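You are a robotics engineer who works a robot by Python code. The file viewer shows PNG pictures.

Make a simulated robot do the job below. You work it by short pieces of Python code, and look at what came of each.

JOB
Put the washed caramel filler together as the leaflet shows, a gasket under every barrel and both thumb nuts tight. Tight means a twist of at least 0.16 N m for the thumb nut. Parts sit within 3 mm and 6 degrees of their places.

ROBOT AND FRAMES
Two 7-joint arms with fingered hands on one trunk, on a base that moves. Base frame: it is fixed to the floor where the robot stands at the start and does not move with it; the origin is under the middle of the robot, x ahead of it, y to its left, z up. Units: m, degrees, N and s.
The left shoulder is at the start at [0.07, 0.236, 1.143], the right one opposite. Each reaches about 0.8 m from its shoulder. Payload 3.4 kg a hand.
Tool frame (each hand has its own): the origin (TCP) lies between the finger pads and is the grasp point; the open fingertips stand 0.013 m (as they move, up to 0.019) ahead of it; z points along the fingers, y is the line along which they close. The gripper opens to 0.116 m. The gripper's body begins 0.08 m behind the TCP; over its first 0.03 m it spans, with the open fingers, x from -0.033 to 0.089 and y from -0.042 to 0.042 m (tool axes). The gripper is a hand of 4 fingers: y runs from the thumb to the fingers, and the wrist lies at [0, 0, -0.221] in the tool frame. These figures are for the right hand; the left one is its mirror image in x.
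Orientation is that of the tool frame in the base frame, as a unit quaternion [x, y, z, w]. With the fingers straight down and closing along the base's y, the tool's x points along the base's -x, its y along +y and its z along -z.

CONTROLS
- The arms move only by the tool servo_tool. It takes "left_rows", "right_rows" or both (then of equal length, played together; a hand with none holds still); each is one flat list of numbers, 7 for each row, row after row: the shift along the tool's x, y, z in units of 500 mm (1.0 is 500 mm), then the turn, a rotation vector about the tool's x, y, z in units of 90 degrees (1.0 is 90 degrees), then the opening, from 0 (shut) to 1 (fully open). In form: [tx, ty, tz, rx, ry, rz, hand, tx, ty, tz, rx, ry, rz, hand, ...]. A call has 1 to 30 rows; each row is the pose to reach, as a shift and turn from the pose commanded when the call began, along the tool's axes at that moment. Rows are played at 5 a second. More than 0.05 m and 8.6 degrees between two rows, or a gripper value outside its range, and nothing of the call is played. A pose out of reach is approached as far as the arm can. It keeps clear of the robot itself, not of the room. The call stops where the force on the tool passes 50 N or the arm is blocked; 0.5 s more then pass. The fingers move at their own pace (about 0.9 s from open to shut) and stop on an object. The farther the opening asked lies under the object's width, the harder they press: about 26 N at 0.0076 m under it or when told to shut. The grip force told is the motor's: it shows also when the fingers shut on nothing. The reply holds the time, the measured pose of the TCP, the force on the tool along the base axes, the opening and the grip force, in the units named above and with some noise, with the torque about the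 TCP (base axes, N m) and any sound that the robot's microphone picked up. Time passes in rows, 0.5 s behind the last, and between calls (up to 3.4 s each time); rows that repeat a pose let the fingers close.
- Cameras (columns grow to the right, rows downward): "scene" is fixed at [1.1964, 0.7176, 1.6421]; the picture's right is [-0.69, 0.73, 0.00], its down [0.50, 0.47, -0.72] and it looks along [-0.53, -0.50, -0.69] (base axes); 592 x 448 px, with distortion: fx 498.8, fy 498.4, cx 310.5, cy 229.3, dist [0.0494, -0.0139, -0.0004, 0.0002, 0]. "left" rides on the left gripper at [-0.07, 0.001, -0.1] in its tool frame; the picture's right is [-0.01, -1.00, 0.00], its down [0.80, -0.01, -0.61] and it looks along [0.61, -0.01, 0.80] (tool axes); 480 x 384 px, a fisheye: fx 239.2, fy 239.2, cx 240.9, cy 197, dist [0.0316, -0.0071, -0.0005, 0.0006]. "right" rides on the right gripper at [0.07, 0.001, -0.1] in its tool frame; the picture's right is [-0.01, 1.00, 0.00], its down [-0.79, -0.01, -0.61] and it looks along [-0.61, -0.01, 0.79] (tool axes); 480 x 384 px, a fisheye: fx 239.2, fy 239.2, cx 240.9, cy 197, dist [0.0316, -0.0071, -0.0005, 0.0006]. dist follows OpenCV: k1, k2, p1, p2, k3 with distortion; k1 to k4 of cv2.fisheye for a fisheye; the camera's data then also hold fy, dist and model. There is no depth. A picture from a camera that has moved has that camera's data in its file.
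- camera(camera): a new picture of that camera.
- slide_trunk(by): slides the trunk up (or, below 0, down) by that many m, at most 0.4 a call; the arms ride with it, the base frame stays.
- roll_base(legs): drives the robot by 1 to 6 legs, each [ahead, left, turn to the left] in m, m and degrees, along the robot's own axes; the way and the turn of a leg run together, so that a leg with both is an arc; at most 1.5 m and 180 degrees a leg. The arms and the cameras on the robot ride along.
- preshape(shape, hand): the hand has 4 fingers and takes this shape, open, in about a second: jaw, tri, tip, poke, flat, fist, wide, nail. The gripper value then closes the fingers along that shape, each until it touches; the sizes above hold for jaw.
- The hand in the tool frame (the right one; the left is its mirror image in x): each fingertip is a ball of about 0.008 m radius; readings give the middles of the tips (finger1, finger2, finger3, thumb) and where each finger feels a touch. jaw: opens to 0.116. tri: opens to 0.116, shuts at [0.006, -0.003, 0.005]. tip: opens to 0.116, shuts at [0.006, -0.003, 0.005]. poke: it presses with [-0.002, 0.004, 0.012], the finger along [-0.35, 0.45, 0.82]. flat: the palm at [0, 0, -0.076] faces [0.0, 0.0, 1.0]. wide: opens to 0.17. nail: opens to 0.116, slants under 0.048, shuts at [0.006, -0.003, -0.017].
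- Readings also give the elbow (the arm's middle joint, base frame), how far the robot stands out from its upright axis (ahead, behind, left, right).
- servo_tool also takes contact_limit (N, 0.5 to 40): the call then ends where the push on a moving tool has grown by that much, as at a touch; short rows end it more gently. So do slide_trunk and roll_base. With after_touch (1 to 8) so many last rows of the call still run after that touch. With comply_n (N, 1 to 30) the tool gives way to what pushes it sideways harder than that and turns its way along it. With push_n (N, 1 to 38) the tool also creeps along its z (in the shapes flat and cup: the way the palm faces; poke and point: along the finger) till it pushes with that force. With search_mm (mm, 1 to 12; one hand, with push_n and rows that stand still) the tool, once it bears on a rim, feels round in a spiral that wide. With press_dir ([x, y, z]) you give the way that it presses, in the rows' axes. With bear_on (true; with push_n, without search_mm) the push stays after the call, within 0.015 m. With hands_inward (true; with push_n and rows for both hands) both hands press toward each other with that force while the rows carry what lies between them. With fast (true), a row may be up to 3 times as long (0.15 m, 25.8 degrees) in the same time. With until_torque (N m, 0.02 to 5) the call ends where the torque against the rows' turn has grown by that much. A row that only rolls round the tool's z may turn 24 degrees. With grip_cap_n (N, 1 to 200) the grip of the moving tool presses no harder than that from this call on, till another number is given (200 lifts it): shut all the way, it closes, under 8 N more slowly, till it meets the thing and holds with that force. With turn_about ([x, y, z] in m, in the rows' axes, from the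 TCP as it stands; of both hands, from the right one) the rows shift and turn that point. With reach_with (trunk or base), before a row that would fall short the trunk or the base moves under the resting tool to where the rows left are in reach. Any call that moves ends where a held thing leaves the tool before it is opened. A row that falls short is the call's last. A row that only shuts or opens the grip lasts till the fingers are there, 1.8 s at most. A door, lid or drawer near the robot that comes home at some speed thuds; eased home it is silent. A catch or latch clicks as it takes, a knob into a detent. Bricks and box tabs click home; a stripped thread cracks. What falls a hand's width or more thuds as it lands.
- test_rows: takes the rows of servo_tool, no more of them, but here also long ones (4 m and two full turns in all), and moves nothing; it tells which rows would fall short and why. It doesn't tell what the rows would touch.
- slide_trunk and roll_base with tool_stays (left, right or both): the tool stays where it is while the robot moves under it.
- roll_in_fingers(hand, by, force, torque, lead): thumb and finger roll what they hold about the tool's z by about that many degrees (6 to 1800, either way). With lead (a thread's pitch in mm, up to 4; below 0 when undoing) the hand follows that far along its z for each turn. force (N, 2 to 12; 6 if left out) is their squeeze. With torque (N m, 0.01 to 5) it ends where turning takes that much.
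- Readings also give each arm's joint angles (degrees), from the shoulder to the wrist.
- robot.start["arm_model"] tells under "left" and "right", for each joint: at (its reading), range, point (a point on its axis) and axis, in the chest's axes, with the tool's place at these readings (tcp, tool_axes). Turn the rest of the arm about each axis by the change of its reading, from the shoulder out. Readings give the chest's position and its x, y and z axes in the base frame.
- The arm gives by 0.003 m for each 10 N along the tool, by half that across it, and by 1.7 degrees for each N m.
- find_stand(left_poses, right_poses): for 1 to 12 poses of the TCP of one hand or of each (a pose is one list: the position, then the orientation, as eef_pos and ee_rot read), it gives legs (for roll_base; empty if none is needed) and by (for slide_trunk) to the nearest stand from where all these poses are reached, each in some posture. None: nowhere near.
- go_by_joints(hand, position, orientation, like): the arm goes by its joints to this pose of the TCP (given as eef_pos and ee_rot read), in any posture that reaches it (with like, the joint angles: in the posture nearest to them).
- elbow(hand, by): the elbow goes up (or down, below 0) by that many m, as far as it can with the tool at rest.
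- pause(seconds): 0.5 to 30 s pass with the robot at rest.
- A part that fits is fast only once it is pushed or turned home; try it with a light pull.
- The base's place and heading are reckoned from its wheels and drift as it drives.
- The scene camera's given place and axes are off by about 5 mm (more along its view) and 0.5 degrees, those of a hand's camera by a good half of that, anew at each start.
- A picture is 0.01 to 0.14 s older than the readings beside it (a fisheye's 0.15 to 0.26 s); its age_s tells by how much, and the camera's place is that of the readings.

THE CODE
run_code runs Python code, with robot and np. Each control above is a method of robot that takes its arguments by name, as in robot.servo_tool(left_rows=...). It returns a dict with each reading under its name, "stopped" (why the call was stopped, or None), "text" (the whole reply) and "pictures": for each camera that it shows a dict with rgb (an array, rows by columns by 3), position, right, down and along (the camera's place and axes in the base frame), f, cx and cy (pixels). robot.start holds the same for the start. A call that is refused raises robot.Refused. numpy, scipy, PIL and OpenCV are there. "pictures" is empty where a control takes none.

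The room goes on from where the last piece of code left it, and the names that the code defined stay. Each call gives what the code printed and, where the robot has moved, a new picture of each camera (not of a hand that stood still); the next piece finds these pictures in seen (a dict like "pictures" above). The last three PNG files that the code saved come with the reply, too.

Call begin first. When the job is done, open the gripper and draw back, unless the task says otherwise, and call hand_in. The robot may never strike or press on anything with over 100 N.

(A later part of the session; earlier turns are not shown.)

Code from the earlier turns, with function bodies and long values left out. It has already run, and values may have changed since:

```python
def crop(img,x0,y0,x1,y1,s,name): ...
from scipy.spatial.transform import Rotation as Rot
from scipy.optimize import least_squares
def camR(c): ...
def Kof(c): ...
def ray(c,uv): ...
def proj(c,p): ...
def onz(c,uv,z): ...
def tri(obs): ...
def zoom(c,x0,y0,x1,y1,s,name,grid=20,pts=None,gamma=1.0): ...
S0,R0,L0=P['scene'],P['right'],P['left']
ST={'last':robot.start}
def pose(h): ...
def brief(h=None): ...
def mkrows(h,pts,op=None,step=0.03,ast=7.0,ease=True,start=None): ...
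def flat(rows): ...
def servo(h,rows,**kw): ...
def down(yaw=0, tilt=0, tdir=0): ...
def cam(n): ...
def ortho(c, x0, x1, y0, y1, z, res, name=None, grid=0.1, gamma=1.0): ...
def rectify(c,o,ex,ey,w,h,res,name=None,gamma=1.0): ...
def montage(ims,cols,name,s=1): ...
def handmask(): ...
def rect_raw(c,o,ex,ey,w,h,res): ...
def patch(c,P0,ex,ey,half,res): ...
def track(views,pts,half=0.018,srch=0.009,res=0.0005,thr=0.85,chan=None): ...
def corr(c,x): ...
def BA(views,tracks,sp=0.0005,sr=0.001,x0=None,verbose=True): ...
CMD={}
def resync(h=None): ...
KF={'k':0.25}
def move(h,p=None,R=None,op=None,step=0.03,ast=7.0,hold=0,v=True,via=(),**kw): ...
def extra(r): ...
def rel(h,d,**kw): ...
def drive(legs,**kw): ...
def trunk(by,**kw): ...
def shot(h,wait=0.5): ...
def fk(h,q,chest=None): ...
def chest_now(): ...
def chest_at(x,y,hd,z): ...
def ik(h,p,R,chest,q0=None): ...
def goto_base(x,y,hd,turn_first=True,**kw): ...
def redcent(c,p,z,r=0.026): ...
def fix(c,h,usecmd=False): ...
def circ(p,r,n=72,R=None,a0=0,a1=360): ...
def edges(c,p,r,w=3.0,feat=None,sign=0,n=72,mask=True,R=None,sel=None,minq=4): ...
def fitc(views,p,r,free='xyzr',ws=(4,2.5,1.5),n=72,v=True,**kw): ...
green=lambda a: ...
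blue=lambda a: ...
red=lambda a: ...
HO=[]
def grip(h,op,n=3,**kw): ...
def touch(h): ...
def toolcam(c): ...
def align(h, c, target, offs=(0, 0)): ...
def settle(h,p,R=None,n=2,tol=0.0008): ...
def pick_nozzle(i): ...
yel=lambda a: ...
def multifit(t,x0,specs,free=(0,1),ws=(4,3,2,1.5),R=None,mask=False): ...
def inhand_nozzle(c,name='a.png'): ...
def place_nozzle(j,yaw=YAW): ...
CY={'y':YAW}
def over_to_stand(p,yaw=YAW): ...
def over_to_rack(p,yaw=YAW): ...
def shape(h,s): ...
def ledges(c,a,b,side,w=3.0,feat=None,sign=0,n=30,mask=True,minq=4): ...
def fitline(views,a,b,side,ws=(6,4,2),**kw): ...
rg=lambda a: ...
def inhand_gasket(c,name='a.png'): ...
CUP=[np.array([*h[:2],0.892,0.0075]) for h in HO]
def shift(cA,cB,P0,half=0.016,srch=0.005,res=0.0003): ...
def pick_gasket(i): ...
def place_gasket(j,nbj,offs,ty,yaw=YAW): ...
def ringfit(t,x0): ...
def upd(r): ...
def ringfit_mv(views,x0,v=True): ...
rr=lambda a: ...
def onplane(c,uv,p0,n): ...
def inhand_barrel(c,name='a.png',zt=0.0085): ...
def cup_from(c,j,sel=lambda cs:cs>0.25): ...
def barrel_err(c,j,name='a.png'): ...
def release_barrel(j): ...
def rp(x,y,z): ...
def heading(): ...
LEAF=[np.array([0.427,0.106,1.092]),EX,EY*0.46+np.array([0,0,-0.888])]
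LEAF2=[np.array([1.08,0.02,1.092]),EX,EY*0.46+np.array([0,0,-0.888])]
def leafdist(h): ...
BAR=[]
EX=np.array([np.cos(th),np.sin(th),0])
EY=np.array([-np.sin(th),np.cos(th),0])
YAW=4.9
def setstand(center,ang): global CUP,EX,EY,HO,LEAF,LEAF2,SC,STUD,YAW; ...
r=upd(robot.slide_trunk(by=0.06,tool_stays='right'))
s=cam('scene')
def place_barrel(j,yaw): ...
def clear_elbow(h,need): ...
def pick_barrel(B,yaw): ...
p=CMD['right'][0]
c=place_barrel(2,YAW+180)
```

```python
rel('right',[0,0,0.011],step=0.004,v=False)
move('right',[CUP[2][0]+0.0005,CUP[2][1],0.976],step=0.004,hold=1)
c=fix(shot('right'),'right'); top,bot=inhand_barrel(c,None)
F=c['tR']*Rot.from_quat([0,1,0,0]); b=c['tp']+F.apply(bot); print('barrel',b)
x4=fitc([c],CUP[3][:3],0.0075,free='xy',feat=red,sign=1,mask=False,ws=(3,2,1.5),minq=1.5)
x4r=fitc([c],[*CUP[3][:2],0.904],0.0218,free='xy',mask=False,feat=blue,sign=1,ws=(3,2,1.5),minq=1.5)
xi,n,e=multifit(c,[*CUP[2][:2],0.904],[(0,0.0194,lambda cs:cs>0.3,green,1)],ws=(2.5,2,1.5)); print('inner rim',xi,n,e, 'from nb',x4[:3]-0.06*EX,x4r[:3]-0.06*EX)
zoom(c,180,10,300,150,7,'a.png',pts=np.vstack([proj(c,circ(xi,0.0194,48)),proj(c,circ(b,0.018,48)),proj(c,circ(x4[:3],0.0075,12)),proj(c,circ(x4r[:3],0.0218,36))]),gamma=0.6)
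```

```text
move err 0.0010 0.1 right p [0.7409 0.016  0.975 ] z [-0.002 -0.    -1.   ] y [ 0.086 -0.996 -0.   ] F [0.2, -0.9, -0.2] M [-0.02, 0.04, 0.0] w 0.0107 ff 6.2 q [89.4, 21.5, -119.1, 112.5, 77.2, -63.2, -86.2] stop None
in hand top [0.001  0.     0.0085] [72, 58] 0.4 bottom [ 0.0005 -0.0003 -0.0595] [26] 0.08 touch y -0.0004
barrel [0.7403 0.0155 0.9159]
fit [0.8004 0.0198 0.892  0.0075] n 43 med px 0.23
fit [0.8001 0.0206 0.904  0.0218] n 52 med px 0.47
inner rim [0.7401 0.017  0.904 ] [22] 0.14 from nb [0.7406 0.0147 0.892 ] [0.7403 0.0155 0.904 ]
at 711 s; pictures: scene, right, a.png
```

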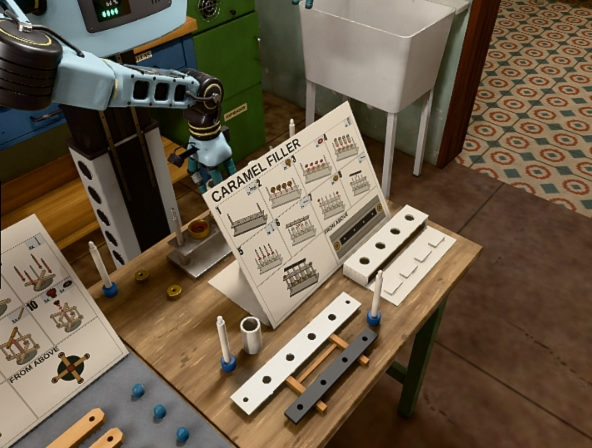

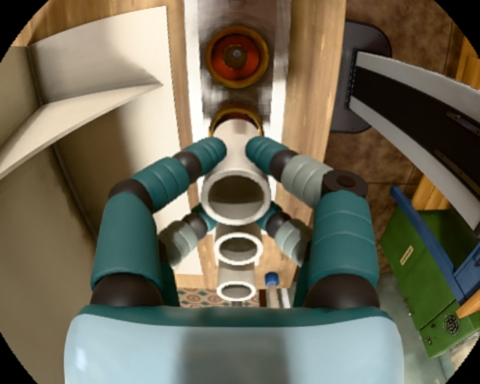

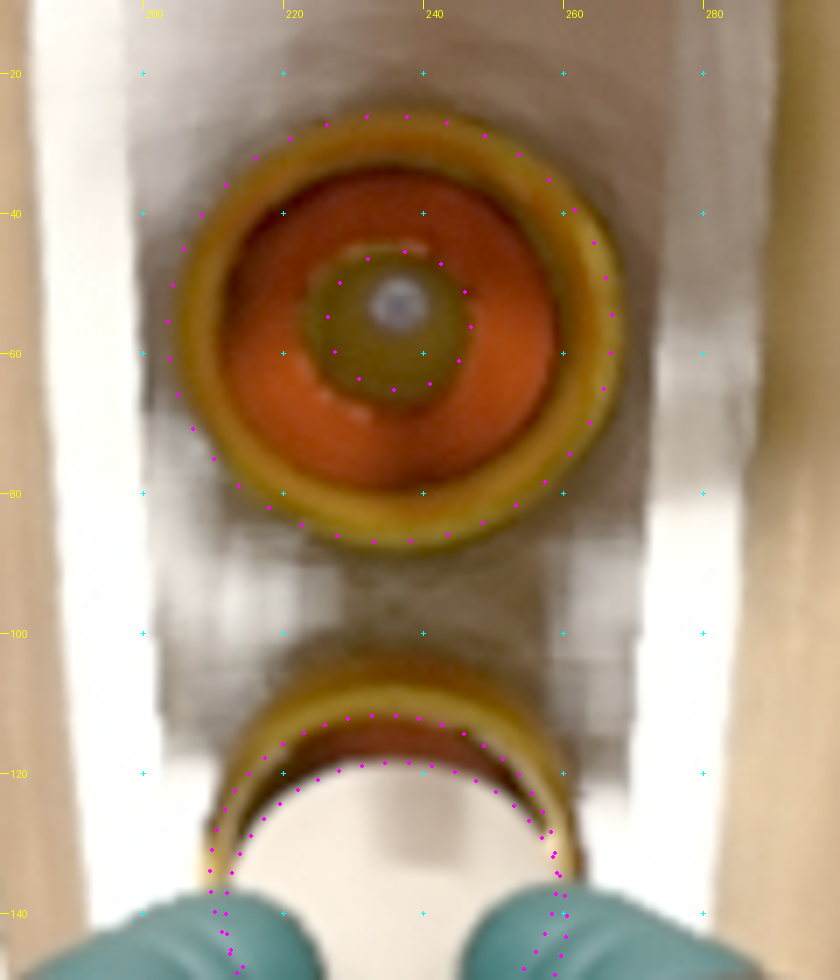

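```python
KF['k']=0
p=CMD['right'][0].copy(); p[1]+=0.0005
r=move('right',[p[0],p[1],0.949],step=0.003,contact_limit=3,hold=1); KF['k']=0.3
assert pose('right')[0][2]<0.9605
c=release_barrel(2)
```

```text
!! stopped in row 9 (right hand): the force on the tool changed by as much as was asked; the commanded pose now lies on the row's line, as far along as the tool got []
  move err 0.0078 0.1 right p [0.7397 0.0169 0.9567] z [ 0.  0. -1.] y [ 0.086 -0.996  0.   ] F [0.1, -0.2, -0.4] M [0.01, -0.04, -0.01] w 0.011 ff 6.4 q [87.2, 20.4, -120.1, 110.2, 75.3, -62.0, -86.3] stop stopped in row 9 (right hand): the force on the tool changed by as much as was asked; the commanded pose now lies on the row's line, as far along as the tool got
right p [0.7399 0.0166 0.9563] z [ 0.  0. -1.] y [ 0.086 -0.996  0.   ] F [1.3, -0.7, 4.1] M [-0.01, -0.03, 0.0] w 0.011 ff 5.4 q [87.1, 20.4, -120.2, 110.1, 75.3, -61.9, -86.3] stop None
touch after opening {}
top [0.7391 0.0157 0.965 ] [64] 0.56 cup (array([0.7408, 0.0161, 0.8886]), [27], 0.16)
at 721 s; pictures: scene, right, a.png
```

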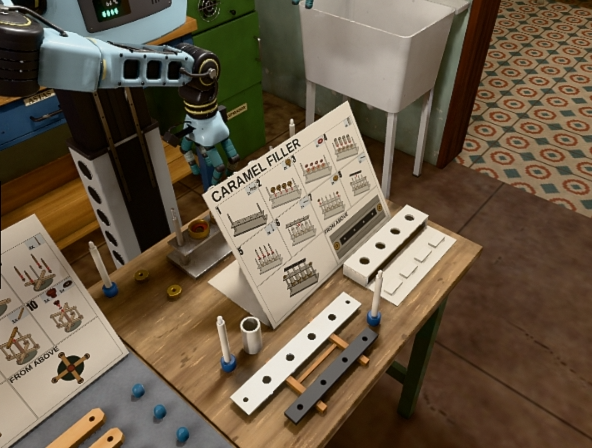

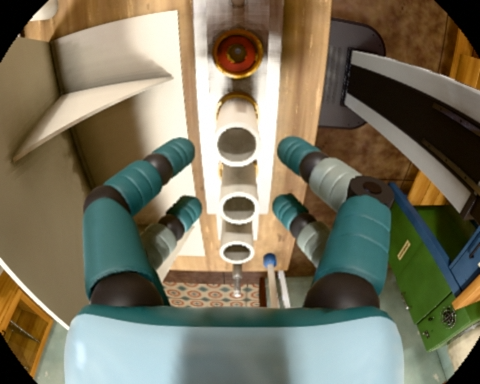

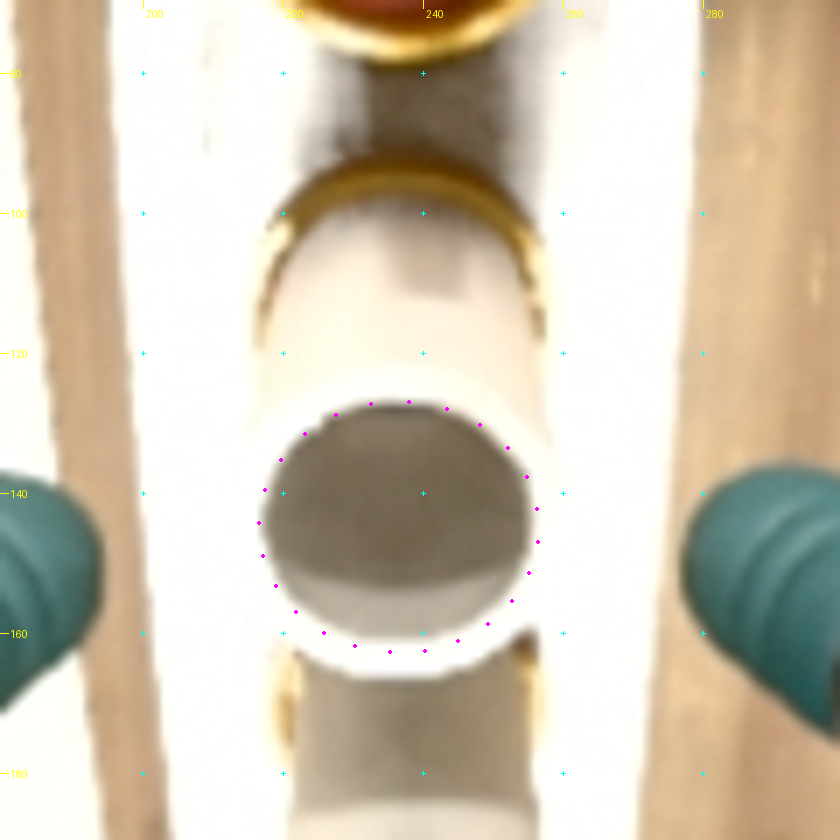

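```python
p=CMD['right'][0]
move('right',[0.96,0.05,1.2],down(94),via=[([p[0],p[1],1.08],None),([0.9,0.02,1.15],down(140))]); CY['y']=94
r=goto_base(0.755,-0.315,115); upd(robot.pause(seconds=1.0)); resync(); brief('right')
move('right',[0.92,0.23,1.14],down(60)); CY['y']=60; print(leafdist('right'))
c=fix(shot('right'),'right')
x=fitc([c],BAR[2][:3],0.014,free='xy',feat=blue,sign=1,mask=False,ws=(6,4,2)); print(BAR[2])
zoom(c,150,0,400,200,4,'a.png',pts=np.vstack([proj(c,circ(x[:3],x[3],24)),proj(c,[[0.9405,0.2823,0.9642],[0.842,0.134,1.0824],[0.83,0.2836,0.8206]])]))
```

```text
move err 0.0006 0.4 right p [0.9597 0.0497 1.2004] z [-0.003 -0.003 -1.   ] y [-0.997 -0.075  0.003] F [0.1, 0.2, 0.0] M [-0.01, -0.02, -0.01] w 0.0423 ff 0.0 q [119.1, 74.8, -107.2, 129.6, 102.8, -93.6, -35.7] stop None
base [0.7592, -0.3154, 115.0] None [0.412, 0.263, 0.577, 0.558]
right p [0.8428 0.1228 1.2001] z [-0.001 -0.002 -1.   ] y [-0.912 -0.411  0.002] F [-0.5, -0.4, -0.4] M [0.02, -0.01, -0.01] w 0.0423 ff 0.0 q [119.1, 74.6, -107.1, 129.5, 102.9, -93.7, -35.2] stop None
  move err 0.0010 0.4 right p [0.9199 0.229  1.1398] z [ 0.006 -0.003 -1.   ] y [-0.865  0.501 -0.007] F [0.4, -0.4, -0.1] M [0.01, 0.0, 0.03] w 0.0423 ff 0.0 q [109.6, 79.5, -110.2, 109.2, 92.9, -88.1, -5.9] stop None
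[0.267 0.274 0.131]
fit [0.8815 0.283  0.8859 0.014 ] n 74 med px 0.37
[0.8823 0.2828 0.8859 0.0138]
at 733 s; pictures: scene, right, left, a.png
```

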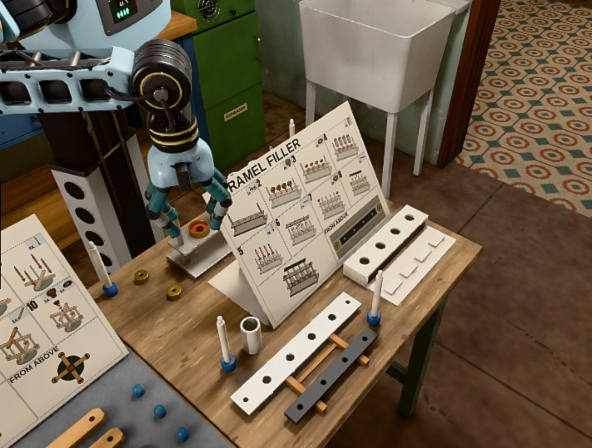

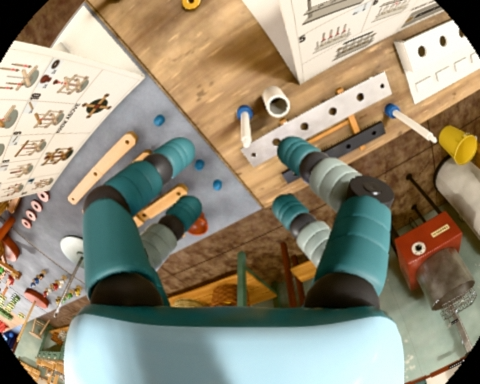

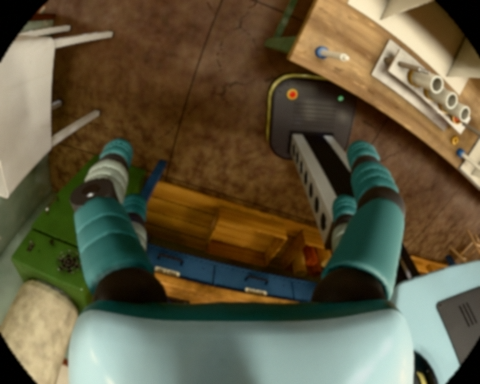

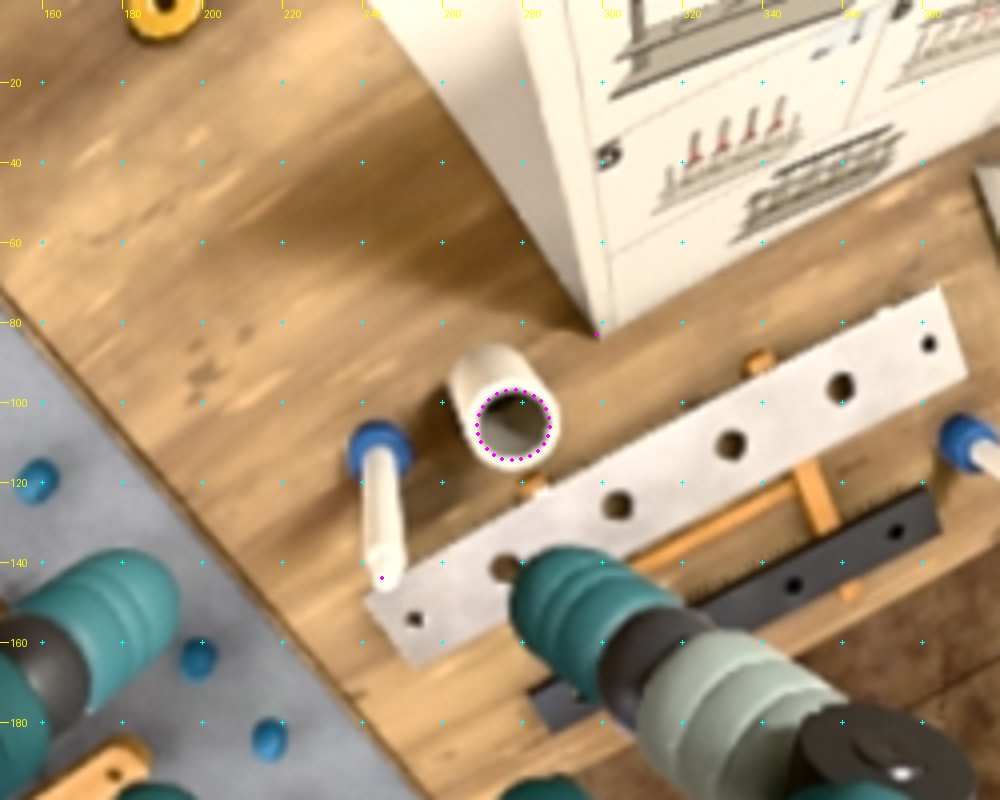

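```python
BAR[2][:2]=x[:2]
move('right',[BAR[2][0],BAR[2][1],1.10],down(10),v=False); CY['y']=10
c=pick_barrel(BAR[2],10); top,bot=inhand_barrel(c)
```

```text
[0.243 0.169 0.075]
fit [0.8827 0.2831 0.8859 0.014 ] n 74 med px 0.13
  move err 0.0028 0.3 right p [0.8802 0.2843 0.8795] z [ 0.004  0.002 -1.   ] y [-0.179  0.984  0.002] F [0.1, -0.4, 0.1] M [0.0, 0.04, 0.0] w 0.0424 ff 0.1 q [76.1, 48.4, -118.9, 69.2, 95.2, -50.0, 36.2] stop None
[0.223 0.139 0.054]
right p [0.8803 0.2841 0.8792] z [ 0.004  0.002 -1.   ] y [-0.179  0.984  0.002] F [0.3, 0.1, 0.5] M [-0.01, 0.02, -0.02] w 0.0105 ff 6.3 q [76.1, 48.4, -118.9, 69.2, 95.2, -50.0, 36.2] stop None
{'right_touch': [[0.0149, 0.0107, 0.004], [-0.0143, 0.0141, 0.0035], [-0.0142, -0.0082, 0.0029], [0.0136, -0.007, 0.0044]]} [-0.29, 0.39, -0.34]
in hand top [0.0012 0.0023 0.0085] [71, 71] 0.46 bottom [ 0.0005  0.0023 -0.0595] [30] 0.08 touch y 0.0024
at 749 s; pictures: scene, right, a.png
```

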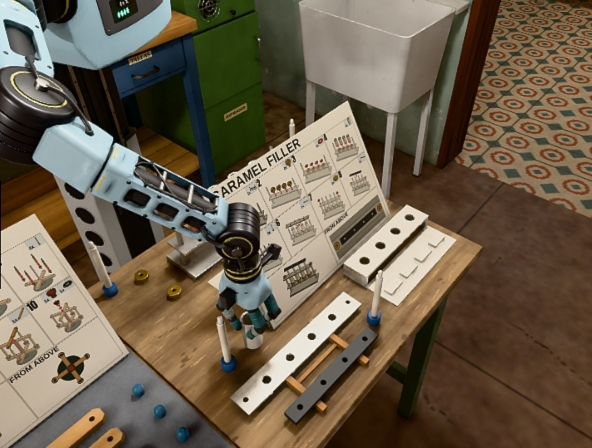

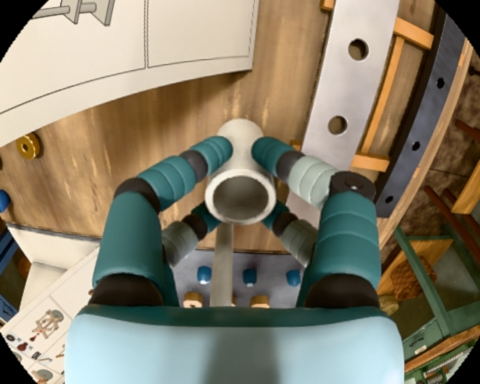

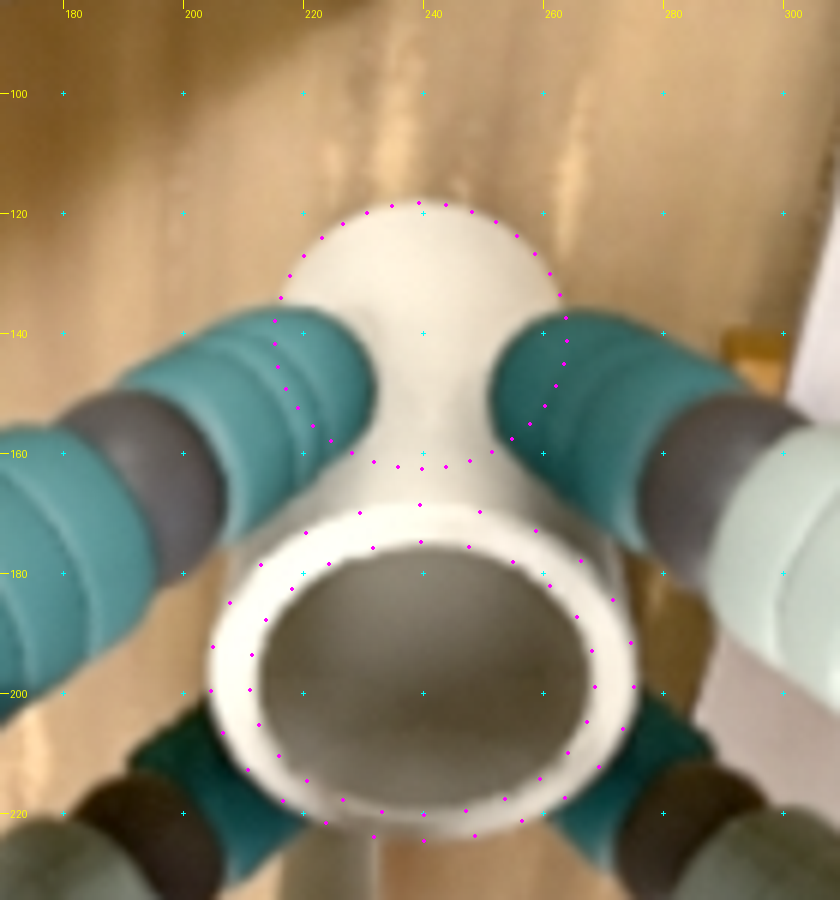

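```python
p=CMD['right'][0]
move('right',[CUP[3][0],CUP[3][1],1.065],down(YAW+180),via=[([p[0],p[1],1.17],None),([0.90,0.12,1.17],down(100)),([0.85,0.025,1.11],down(YAW+180))],step=0.03); CY['y']=YAW+180; print(leafdist('right'))
c=fix(shot('right'),'right')
x4r=fitc([c],[*CUP[3][:2],0.904],0.0218,free='xy',mask=False,feat=blue,sign=1,ws=(3,2,1.5),sel=lambda cs:cs>-0.5); print(CUP[3])
zoom(c,190,60,290,140,8,'a.png',pts=proj(c,circ(x4r[:3],0.0218,36)),gamma=0.7)
top,bot=inhand_barrel(c,None); t=align('right',c,x4r,bot[:2])
assert np.linalg.norm(x4r[:2]-CUP[3][:2])<0.005
move('right',[t[0],t[1],0.975],step=0.02)
c=fix(shot('right'),'right'); top,bot=inhand_barrel(c,None); F=c['tR']*Rot.from_quat([0,1,0,0]); b=c['tp']+F.apply(bot)
xi,n,e=multifit(c,[*x4r[:2],0.904],[(0,0.0194,lambda cs:(cs>0.3)&(cs<0.92),green,1)],ws=(2.5,2,1.5)); print('barrel',b,'inner rim',xi,n,e)
zoom(c,190,80,290,160,9,'b.png',pts=np.vstack([proj(c,circ(xi,0.0194,48)),proj(c,circ(b,0.018,48))]),gamma=0.7)
```

```text
!! None ['right hand out of reach, approached as far as the arm can: row 15 (row 15: joint 4 at its end (1 is at the shoulder); short by 0.011 m and 7.0 degrees)']
  move err 0.1138 39.5 right p [0.8712 0.0714 1.1383] z [-0.002 -0.006 -1.   ] y [-0.567 -0.824  0.006] F [0.2, -0.9, -1.3] M [0.0, 0.06, -0.01] w 0.0105 ff 5.6 q [100.6, 86.7, -101.1, 143.9, 90.4, -89.2, -63.4] stop None
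[0.264 0.264 0.086]
fit [0.803  0.0207 0.904  0.0218] n 36 med px 0.11
[0.8002 0.0212 0.892  0.0075]
in hand top [0.0013 0.0023 0.0085] [66, 67] 0.67 bottom [ 0.0007  0.0022 -0.0595] [22] 0.22 touch y 0.0025
  move err 0.0030 0.2 right p [0.8075 0.0221 0.9736] z [-0.    -0.008 -1.   ] y [-0.567 -0.824  0.007] F [-0.1, -1.0, -0.5] M [-0.03, 0.02, 0.0] w 0.0104 ff 5.9 q [82.5, 59.6, -120.4, 135.2, 59.7, -67.8, -37.8] stop None
in hand top [0.0009 0.0019 0.0085] [59, 58] 0.51 bottom [-0.001   0.0024 -0.0595] [27] 0.37 touch y 0.0028
barrel [0.8065 0.0187 0.9151] inner rim [0.8035 0.02   0.904 ] [7] 0.13
at 761 s; pictures: scene, right, a.png, b.png
```

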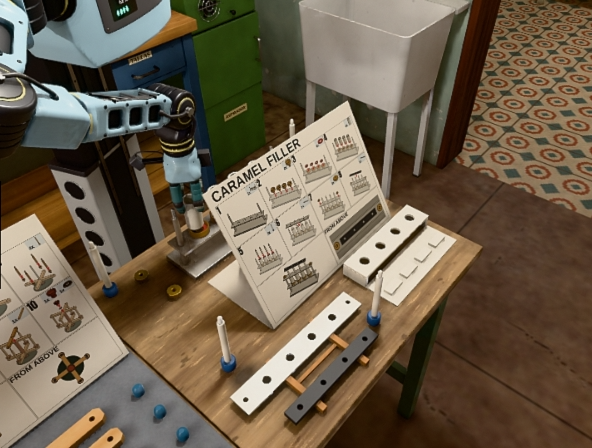

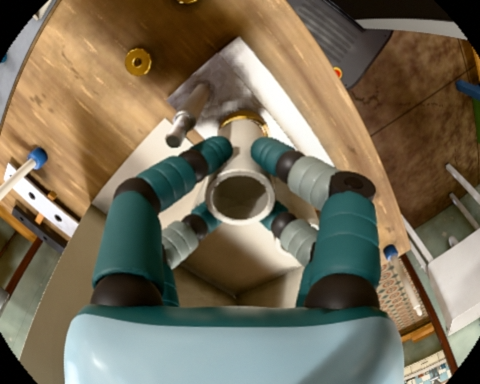

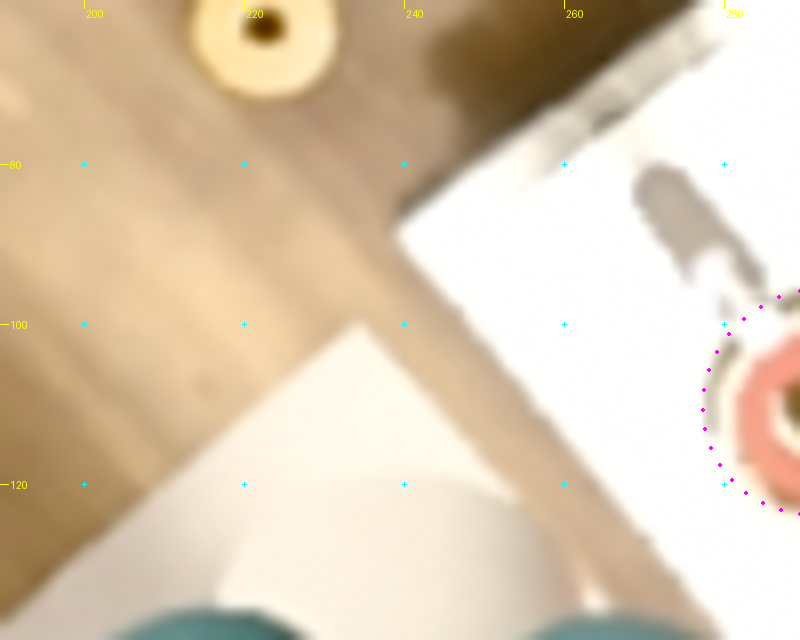

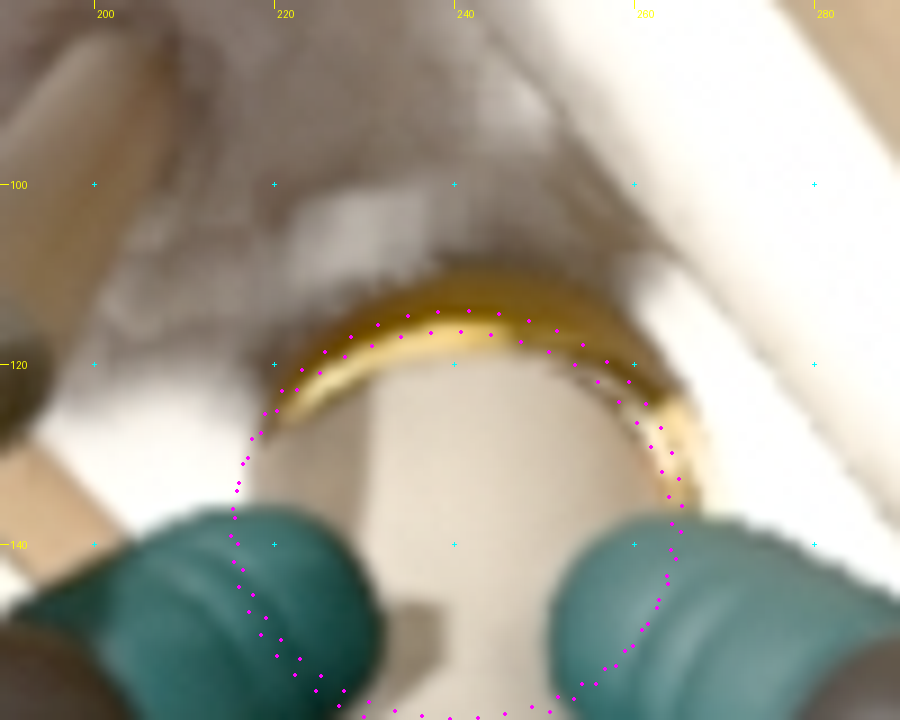

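```python
_move=move
def move(h,p=None,R=None,**kw):
    r=_move(h,p,R,**kw)
    if 'short by' in r['text'] or (r['stopped'] and 'contact_limit' not in kw): raise RuntimeError('move not completed')
    return r
move('right',[0.8015,0.023,0.98],step=0.005,contact_limit=3)
move('right',[0.8015,0.023,0.977],down(YAW+180),ast=5,contact_limit=3)
c=fix(shot('right'),'right'); top,bot=inhand_barrel(c,None); F=c['tR']*Rot.from_quat([0,1,0,0]); b=c['tp']+F.apply(bot)
xi,n,e=multifit(c,[*CUP[3][:2],0.904],[(0,0.0194,lambda cs:(cs>0.3)&(cs<0.92),green,1)],ws=(2.5,2,1.5)); print('barrel',b,'inner rim',xi,n,e)
zoom(c,190,80,290,160,9,'b.png',pts=np.vstack([proj(c,circ(xi,0.0194,48)),proj(c,circ(b,0.018,48))]),gamma=0.7)
```

```text
move err 0.0022 0.0 right p [0.8028 0.0239 0.9785] z [-0.002 -0.006 -1.   ] y [-0.567 -0.824  0.006] F [0.9, -0.6, -0.2] M [-0.03, -0.02, 0.03] w 0.0104 ff 6.0 q [82.9, 59.1, -119.7, 135.2, 60.8, -68.4, -37.7] stop None
  move err 0.0008 0.3 right p [0.801  0.0225 0.9774] z [ 0.004 -0.004 -1.   ] y [ 0.086 -0.996  0.004] F [0.4, 0.0, 0.0] M [-0.02, -0.01, 0.01] w 0.0104 ff 5.9 q [88.4, 56.7, -125.2, 135.4, 61.6, -66.2, -74.7] stop None
in hand top [0.0011 0.0021 0.0085] [72, 60] 0.61 bottom [ 0.0003  0.0025 -0.0595] [29] 0.11 touch y 0.0020
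barrel [0.8017 0.0195 0.9175] inner rim [0.7999 0.0225 0.904 ] [13] 0.2
at 766 s; pictures: scene, right, b.png
```

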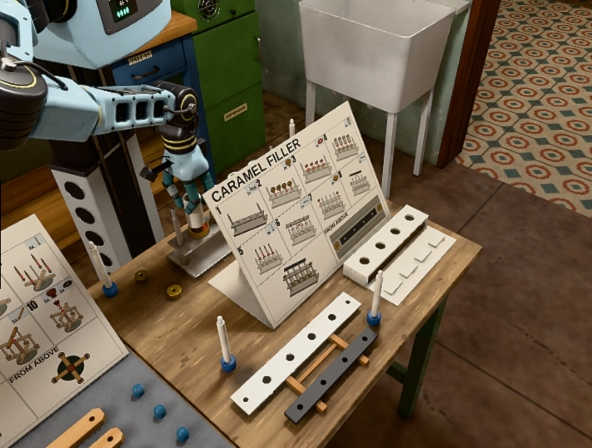

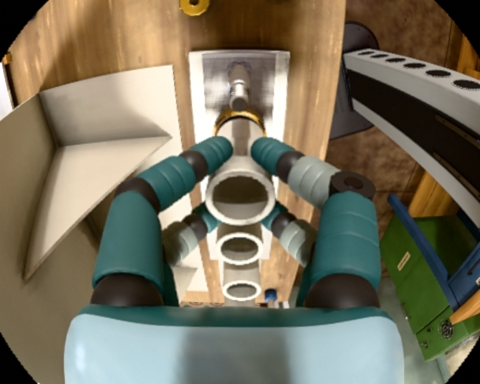

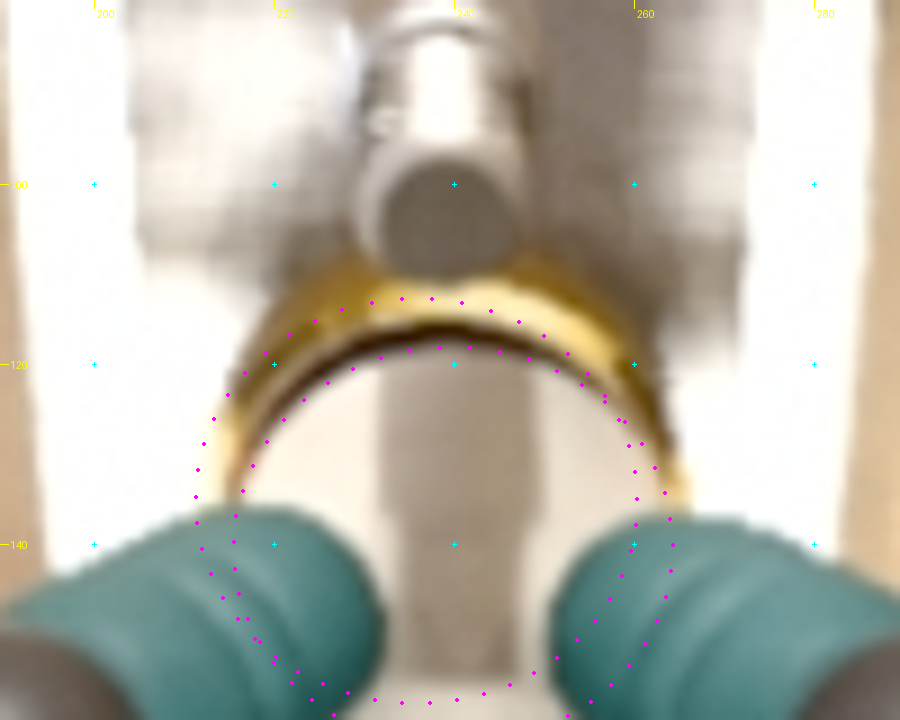

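```python
KF['k']=0
rel('right',[-0.0028,0,-0.002],hold=1,v=False)
c=fix(shot('right'),'right'); top,bot=inhand_barrel(c,None); F=c['tR']*Rot.from_quat([0,1,0,0]); b=c['tp']+F.apply(bot)
xi,n,e=multifit(c,[*b[:2],0.904],[(0,0.0194,lambda cs:(cs>0.4)&(cs<0.92),green,1)],ws=(2,1.5,1.5)); print('barrel',b,'inner rim',xi,n,e)
zoom(c,190,80,290,160,9,'b.png',pts=np.vstack([proj(c,circ(xi,0.0194,48)),proj(c,circ(b,0.018,48))]),gamma=0.7)
err=(b-xi)[:2]; print(err*1e3)
assert np.linalg.norm(err)<0.0015
p=CMD['right'][0].copy(); p[:2]-=0.6*err
r=move('right',[p[0],p[1],0.949],step=0.003,contact_limit=3,hold=1); KF['k']=0.3
assert pose('right')[0][2]<0.9605
c=release_barrel(3)
```

```text
in hand top [0.0011 0.0021 0.0085] [72, 60] 0.54 bottom [ 0.0003  0.0025 -0.0595] [30] 0.11 touch y 0.0022
barrel [0.7986 0.0191 0.9156] inner rim [0.7976 0.0202 0.904 ] [17] 0.19
[ 0.9849 -1.1524]
Traceback (most recent call last):
  File "code79", line 8, in <module>
    assert np.linalg.norm(err)<0.0015
           ^^^^^^^^^^^^^^^^^^^^^^^^^^
AssertionError
at 767 s; pictures: scene, right, b.png
```

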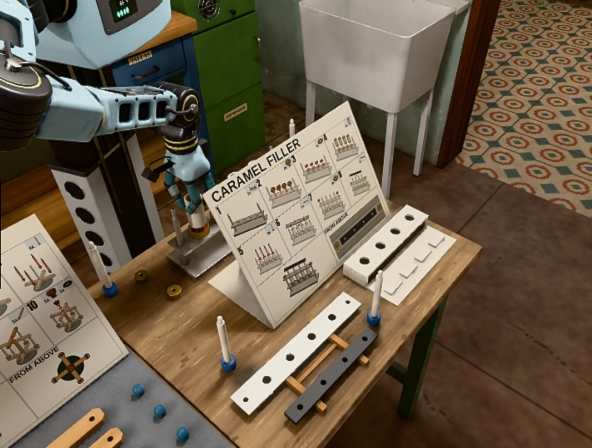

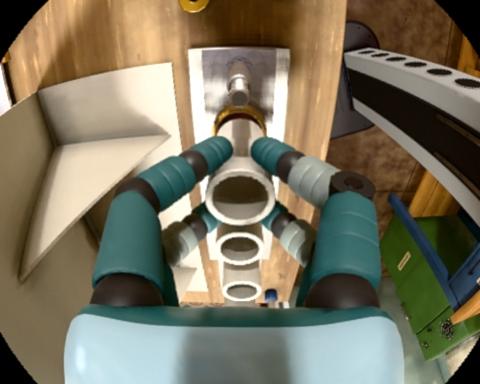

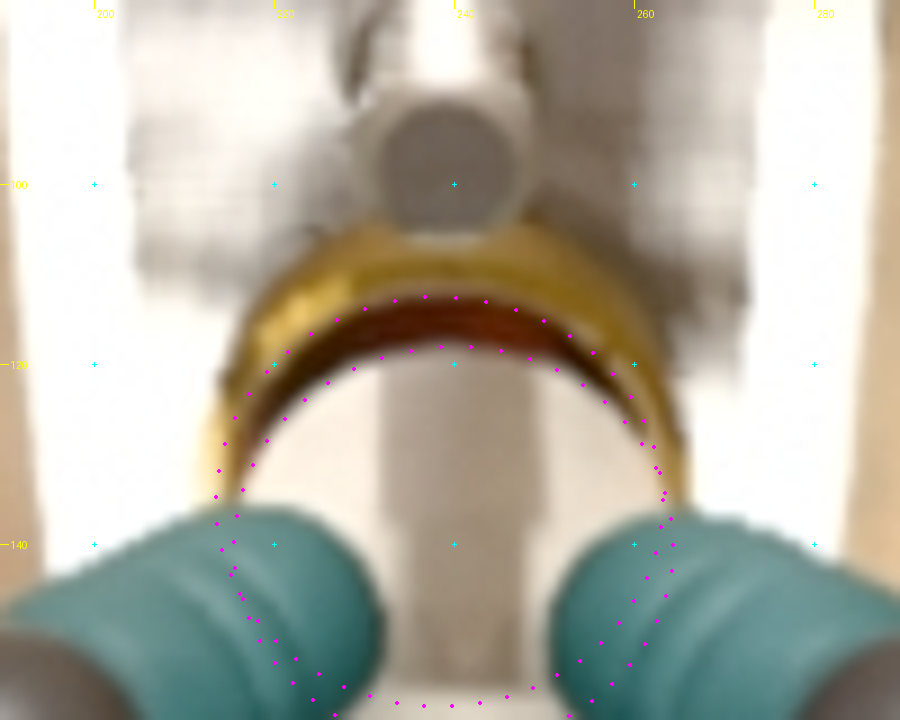

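```python
p=CMD['right'][0].copy(); p[:2]-=0.7*err
move('right',p,hold=1,v=False)
r=move('right',[p[0],p[1],0.949],step=0.003,contact_limit=3,hold=1); KF['k']=0.3
assert pose('right')[0][2]<0.9605
c=release_barrel(3)
```

```text
!! stopped in row 10 (right hand): the force on the tool changed by as much as was asked; the commanded pose now lies on the row's line, as far along as the tool got []
  move err 0.0077 0.2 right p [0.7977 0.0236 0.9567] z [ 0.004 -0.004 -1.   ] y [ 0.084 -0.996  0.004] F [-0.5, 0.0, -0.5] M [-0.02, -0.04, 0.03] w 0.0106 ff 5.8 q [85.1, 54.2, -125.5, 132.2, 59.1, -64.3, -73.6] stop stopped in row 10 (right hand): the force on the tool changed by as much as was asked; the commanded pose now lies on the row's line, as far along as the tool got
right p [0.7981 0.0234 0.9562] z [ 0.002 -0.004 -1.   ] y [ 0.084 -0.996  0.004] F [0.1, 0.1, 3.5] M [0.0, -0.02, -0.01] w 0.0106 ff 5.9 q [85.0, 54.2, -125.5, 132.0, 59.0, -64.1, -73.7] stop None
touch after opening {}
top [0.7975 0.0211 0.965 ] [53] 0.44 cup (array([0.7991, 0.0191, 0.8886]), [29], 0.23)
at 776 s; pictures: scene, right, a.png
```

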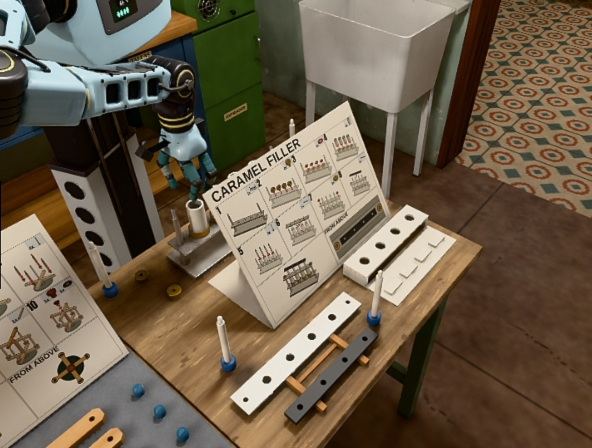

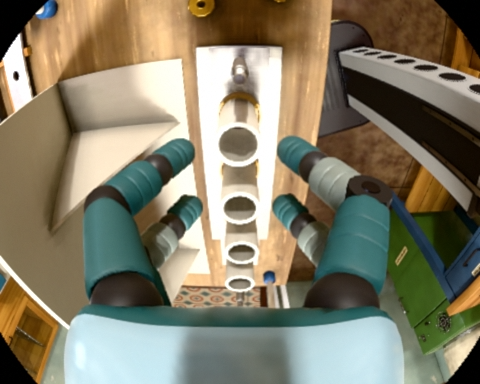

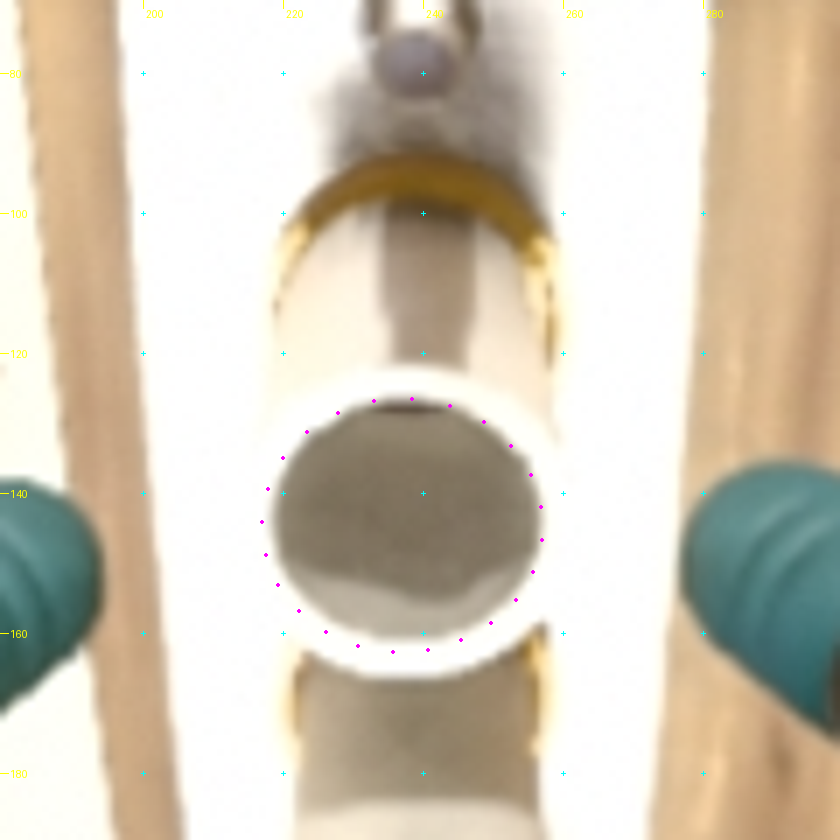

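```python
setstand([0.7085,0.0125],4.9)
r=upd(robot.slide_trunk(by=0.06)); resync(); print(r['chest position'])
p=CMD['right'][0]
move('right',[0.94,0.27,1.04],down(95),via=[([0.79,0.04,1.16],None),([0.80,0.13,1.17],down(140)),([0.93,0.27,1.15],down(95))]); CY['y']=95
Q=[fix(shot('right'),'right')]
move('right',[0.935,0.30,1.02],down(15)); Q.append(fix(shot('right'),'right'))
move('right',[0.92,0.31,0.99],down(50)); Q.append(fix(shot('right'),'right')); CY['y']=50; print(leafdist('right'))
P2=np.array([0.9405,0.2823,0.9642])
montage([zoom(k,*(proj(k,P2-[0,0,0.06]).astype(int)-55),*(proj(k,P2-[0,0,0.06]).astype(int)+55),5.5,None,grid=10) for k in Q],3,'a.png')
```

```text
[0.7564, -0.3138, 1.4166]
  move err 0.0027 0.3 right p [0.9374 0.2705 1.0398] z [-0.003 -0.    -1.   ] y [-0.996 -0.092  0.003] F [0.2, 0.1, -0.5] M [0.0, -0.04, 0.01] w 0.0412 ff 0.0 q [87.4, 69.4, -114.8, 90.0, 89.0, -62.5, -49.2] stop None
  move err 0.0018 0.2 right p [0.9342 0.2992 1.0186] z [-0.004 -0.001 -1.   ] y [-0.258  0.966  0.001] F [-0.5, 0.0, -0.6] M [0.02, -0.02, -0.04] w 0.0412 ff 0.1 q [87.9, 61.6, -119.6, 78.5, 96.0, -58.8, 25.5] stop None
  move err 0.0015 0.2 right p [0.9209 0.31   0.9888] z [-0.001  0.002 -1.   ] y [-0.764  0.645  0.002] F [0.4, 0.5, -0.5] M [0.01, 0.02, -0.02] w 0.0412 ff 0.0 q [81.0, 55.7, -116.0, 70.8, 96.6, -56.6, -10.6] stop None
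[0.301 0.227 0.136]
at 791 s; pictures: scene, right, left, a.png
```

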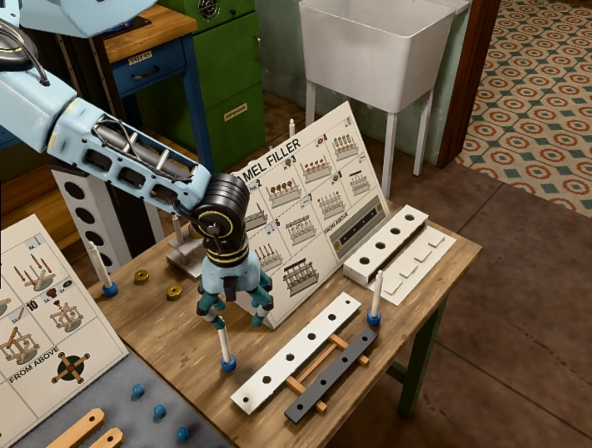

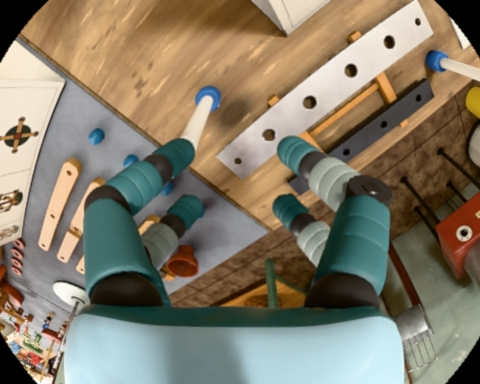

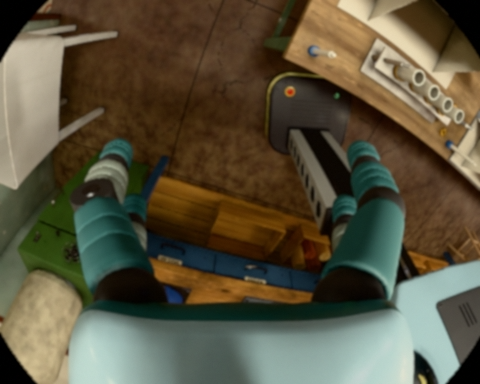

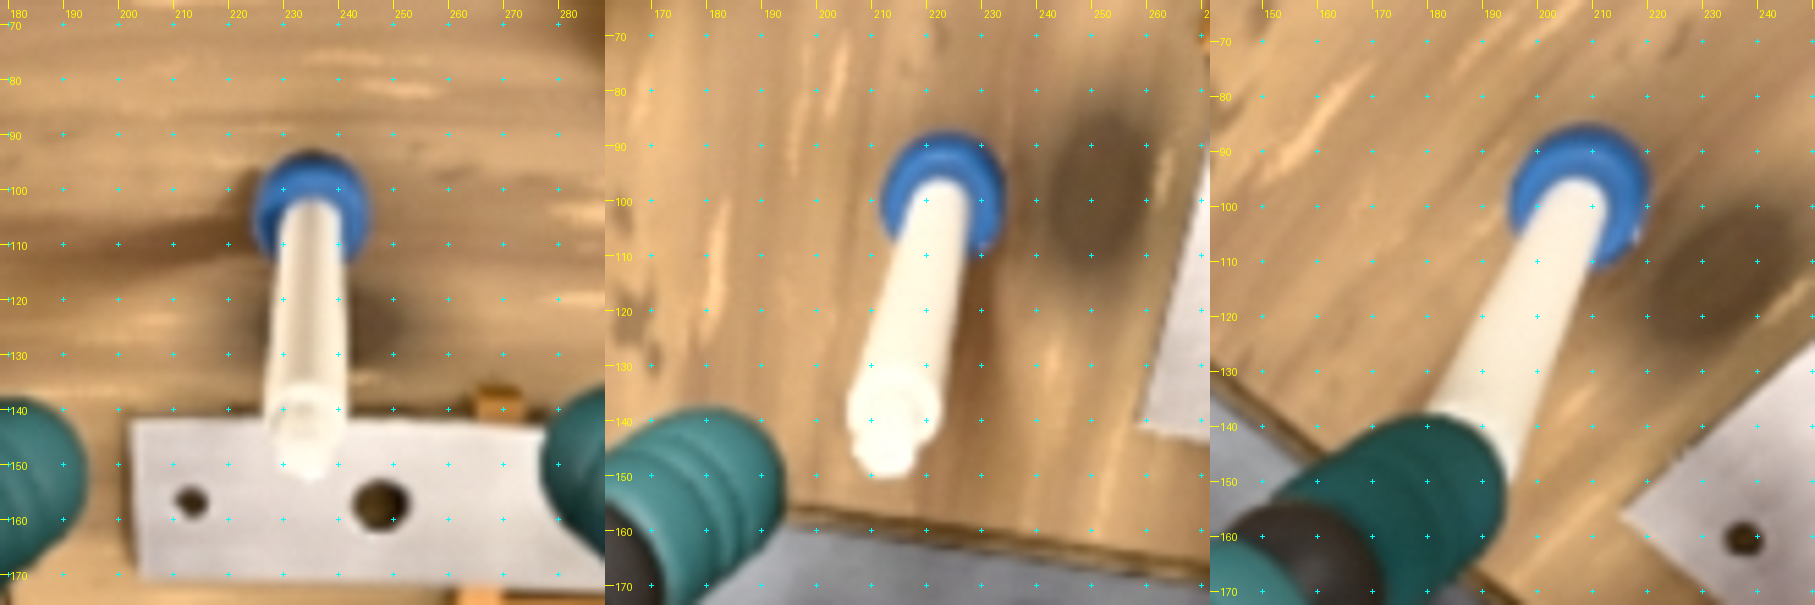

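```python
bl=lambda a:(a[...,2]-a[...,0])
def tang(c,a,b,r):
    a=np.array(a,float);b=np.array(b,float); ax=(b-a)/np.linalg.norm(b-a); d=np.array(c['position'])-a; d-=ax*(d@ax); L=np.linalg.norm(d); d/=L; s=np.cross(ax,d)
    cs=r/L; sn=np.sqrt(1-cs*cs); return [(a+r*(cs*d+k*sn*s),b+r*(cs*d+k*sn*s),k*s) for k in (-1,1)]
def fitrod(views,a,b,r,free='xy',ws=(3,2,1.5),feat=blue,sign=-1,mask=False,v=True):
    # free: x,y shift both ends; u,w shift the top only; r radius
    a=np.array(a,float);b=np.array(b,float)
    def ap(y):
        A=a.copy();B=b.copy();R_=r
        for k,val in zip(free,y):
            if k=='x':A[0]+=val;B[0]+=val
            if k=='y':A[1]+=val;B[1]+=val
            if k=='u':B[0]+=val
            if k=='w':B[1]+=val
            if k=='r':R_+=val
        return A,B,R_
    y=np.zeros(len(free))
    for w in ws:
        A,B,R_=ap(y); E=[[ledges(c,p,q,s,w,feat=feat,sign=sign,mask=mask) for p,q,s in tang(c,A,B,R_)] for c in views]
        def f(y_):
            A,B,R_=ap(y_); out=[(y_-y)*10]
            for c,e in zip(views,E):
                for (p,q,s),(t,uv,nr) in zip(tang(c,A,B,R_),e):
                    if len(t)>1: out.append(((proj(c,p+t[:,None]*(q-p))-uv)*nr).sum(1))
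            return np.concatenate(out)
        s_=least_squares(f,y,loss='cauchy',f_scale=0.5,x_scale=.001); y=s_.x
    A,B,R_=ap(y)
    if v: print('rod',A,B,'r %.4f'%R_,len(s_.fun),np.median(abs(s_.fun)).round(2))
    return A,B,R_
A,B,r_=fitrod(Q,[*P2[:2],0.86],[*P2[:2],0.93],0.006,'xyr')
h1=fitc(Q,[*A[:2],0.841],0.006,free='zr',feat=bl,sign=1,sel=lambda cs:cs>0.2,mask=False)
h2=fitc(Q,[*A[:2],0.838],0.0128,free='xyzr',feat=bl,sign=-1,sel=lambda cs:(cs<0.1)&(cs>-0.7),mask=False)
h3=fitc(Q,[*A[:2],0.822],0.0128,free='z',feat=bl,sign=-1,sel=lambda cs:cs>0.5,mask=False)
h4=fitc(Q[:2],[*A[:2],0.963],0.004,free='zr',feat=blue,sign=-1,sel=lambda cs:cs<-0.1,mask=False,ws=(2,1.5))
montage([zoom(k,*(proj(k,P2-[0,0,0.06]).astype(int)-45),*(proj(k,P2-[0,0,0.06]).astype(int)+45),6.5,None,grid=0,pts=np.vstack([proj(k,circ(h[:3],h[3],16)) for h in (h1,h2,h3,h4)]+[proj(k,circ([*A[:2],0.952],r_,16))])) for k in Q],3,'a.png')
```

```text
rod [0.9398 0.283  0.86  ] [0.9398 0.283  0.93  ] r 0.0066 183 0.23
fit [0.9398 0.283  0.8465 0.0068] n 97 med px 0.29
fit [0.94   0.2833 0.842  0.013 ] n 64 med px 0.26
fit [0.9398 0.283  0.8272 0.0128] n 73 med px 0.46
fit [0.9398 0.283  0.964  0.0043] n 60 med px 0.20
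at 791 s; pictures: a.png
```

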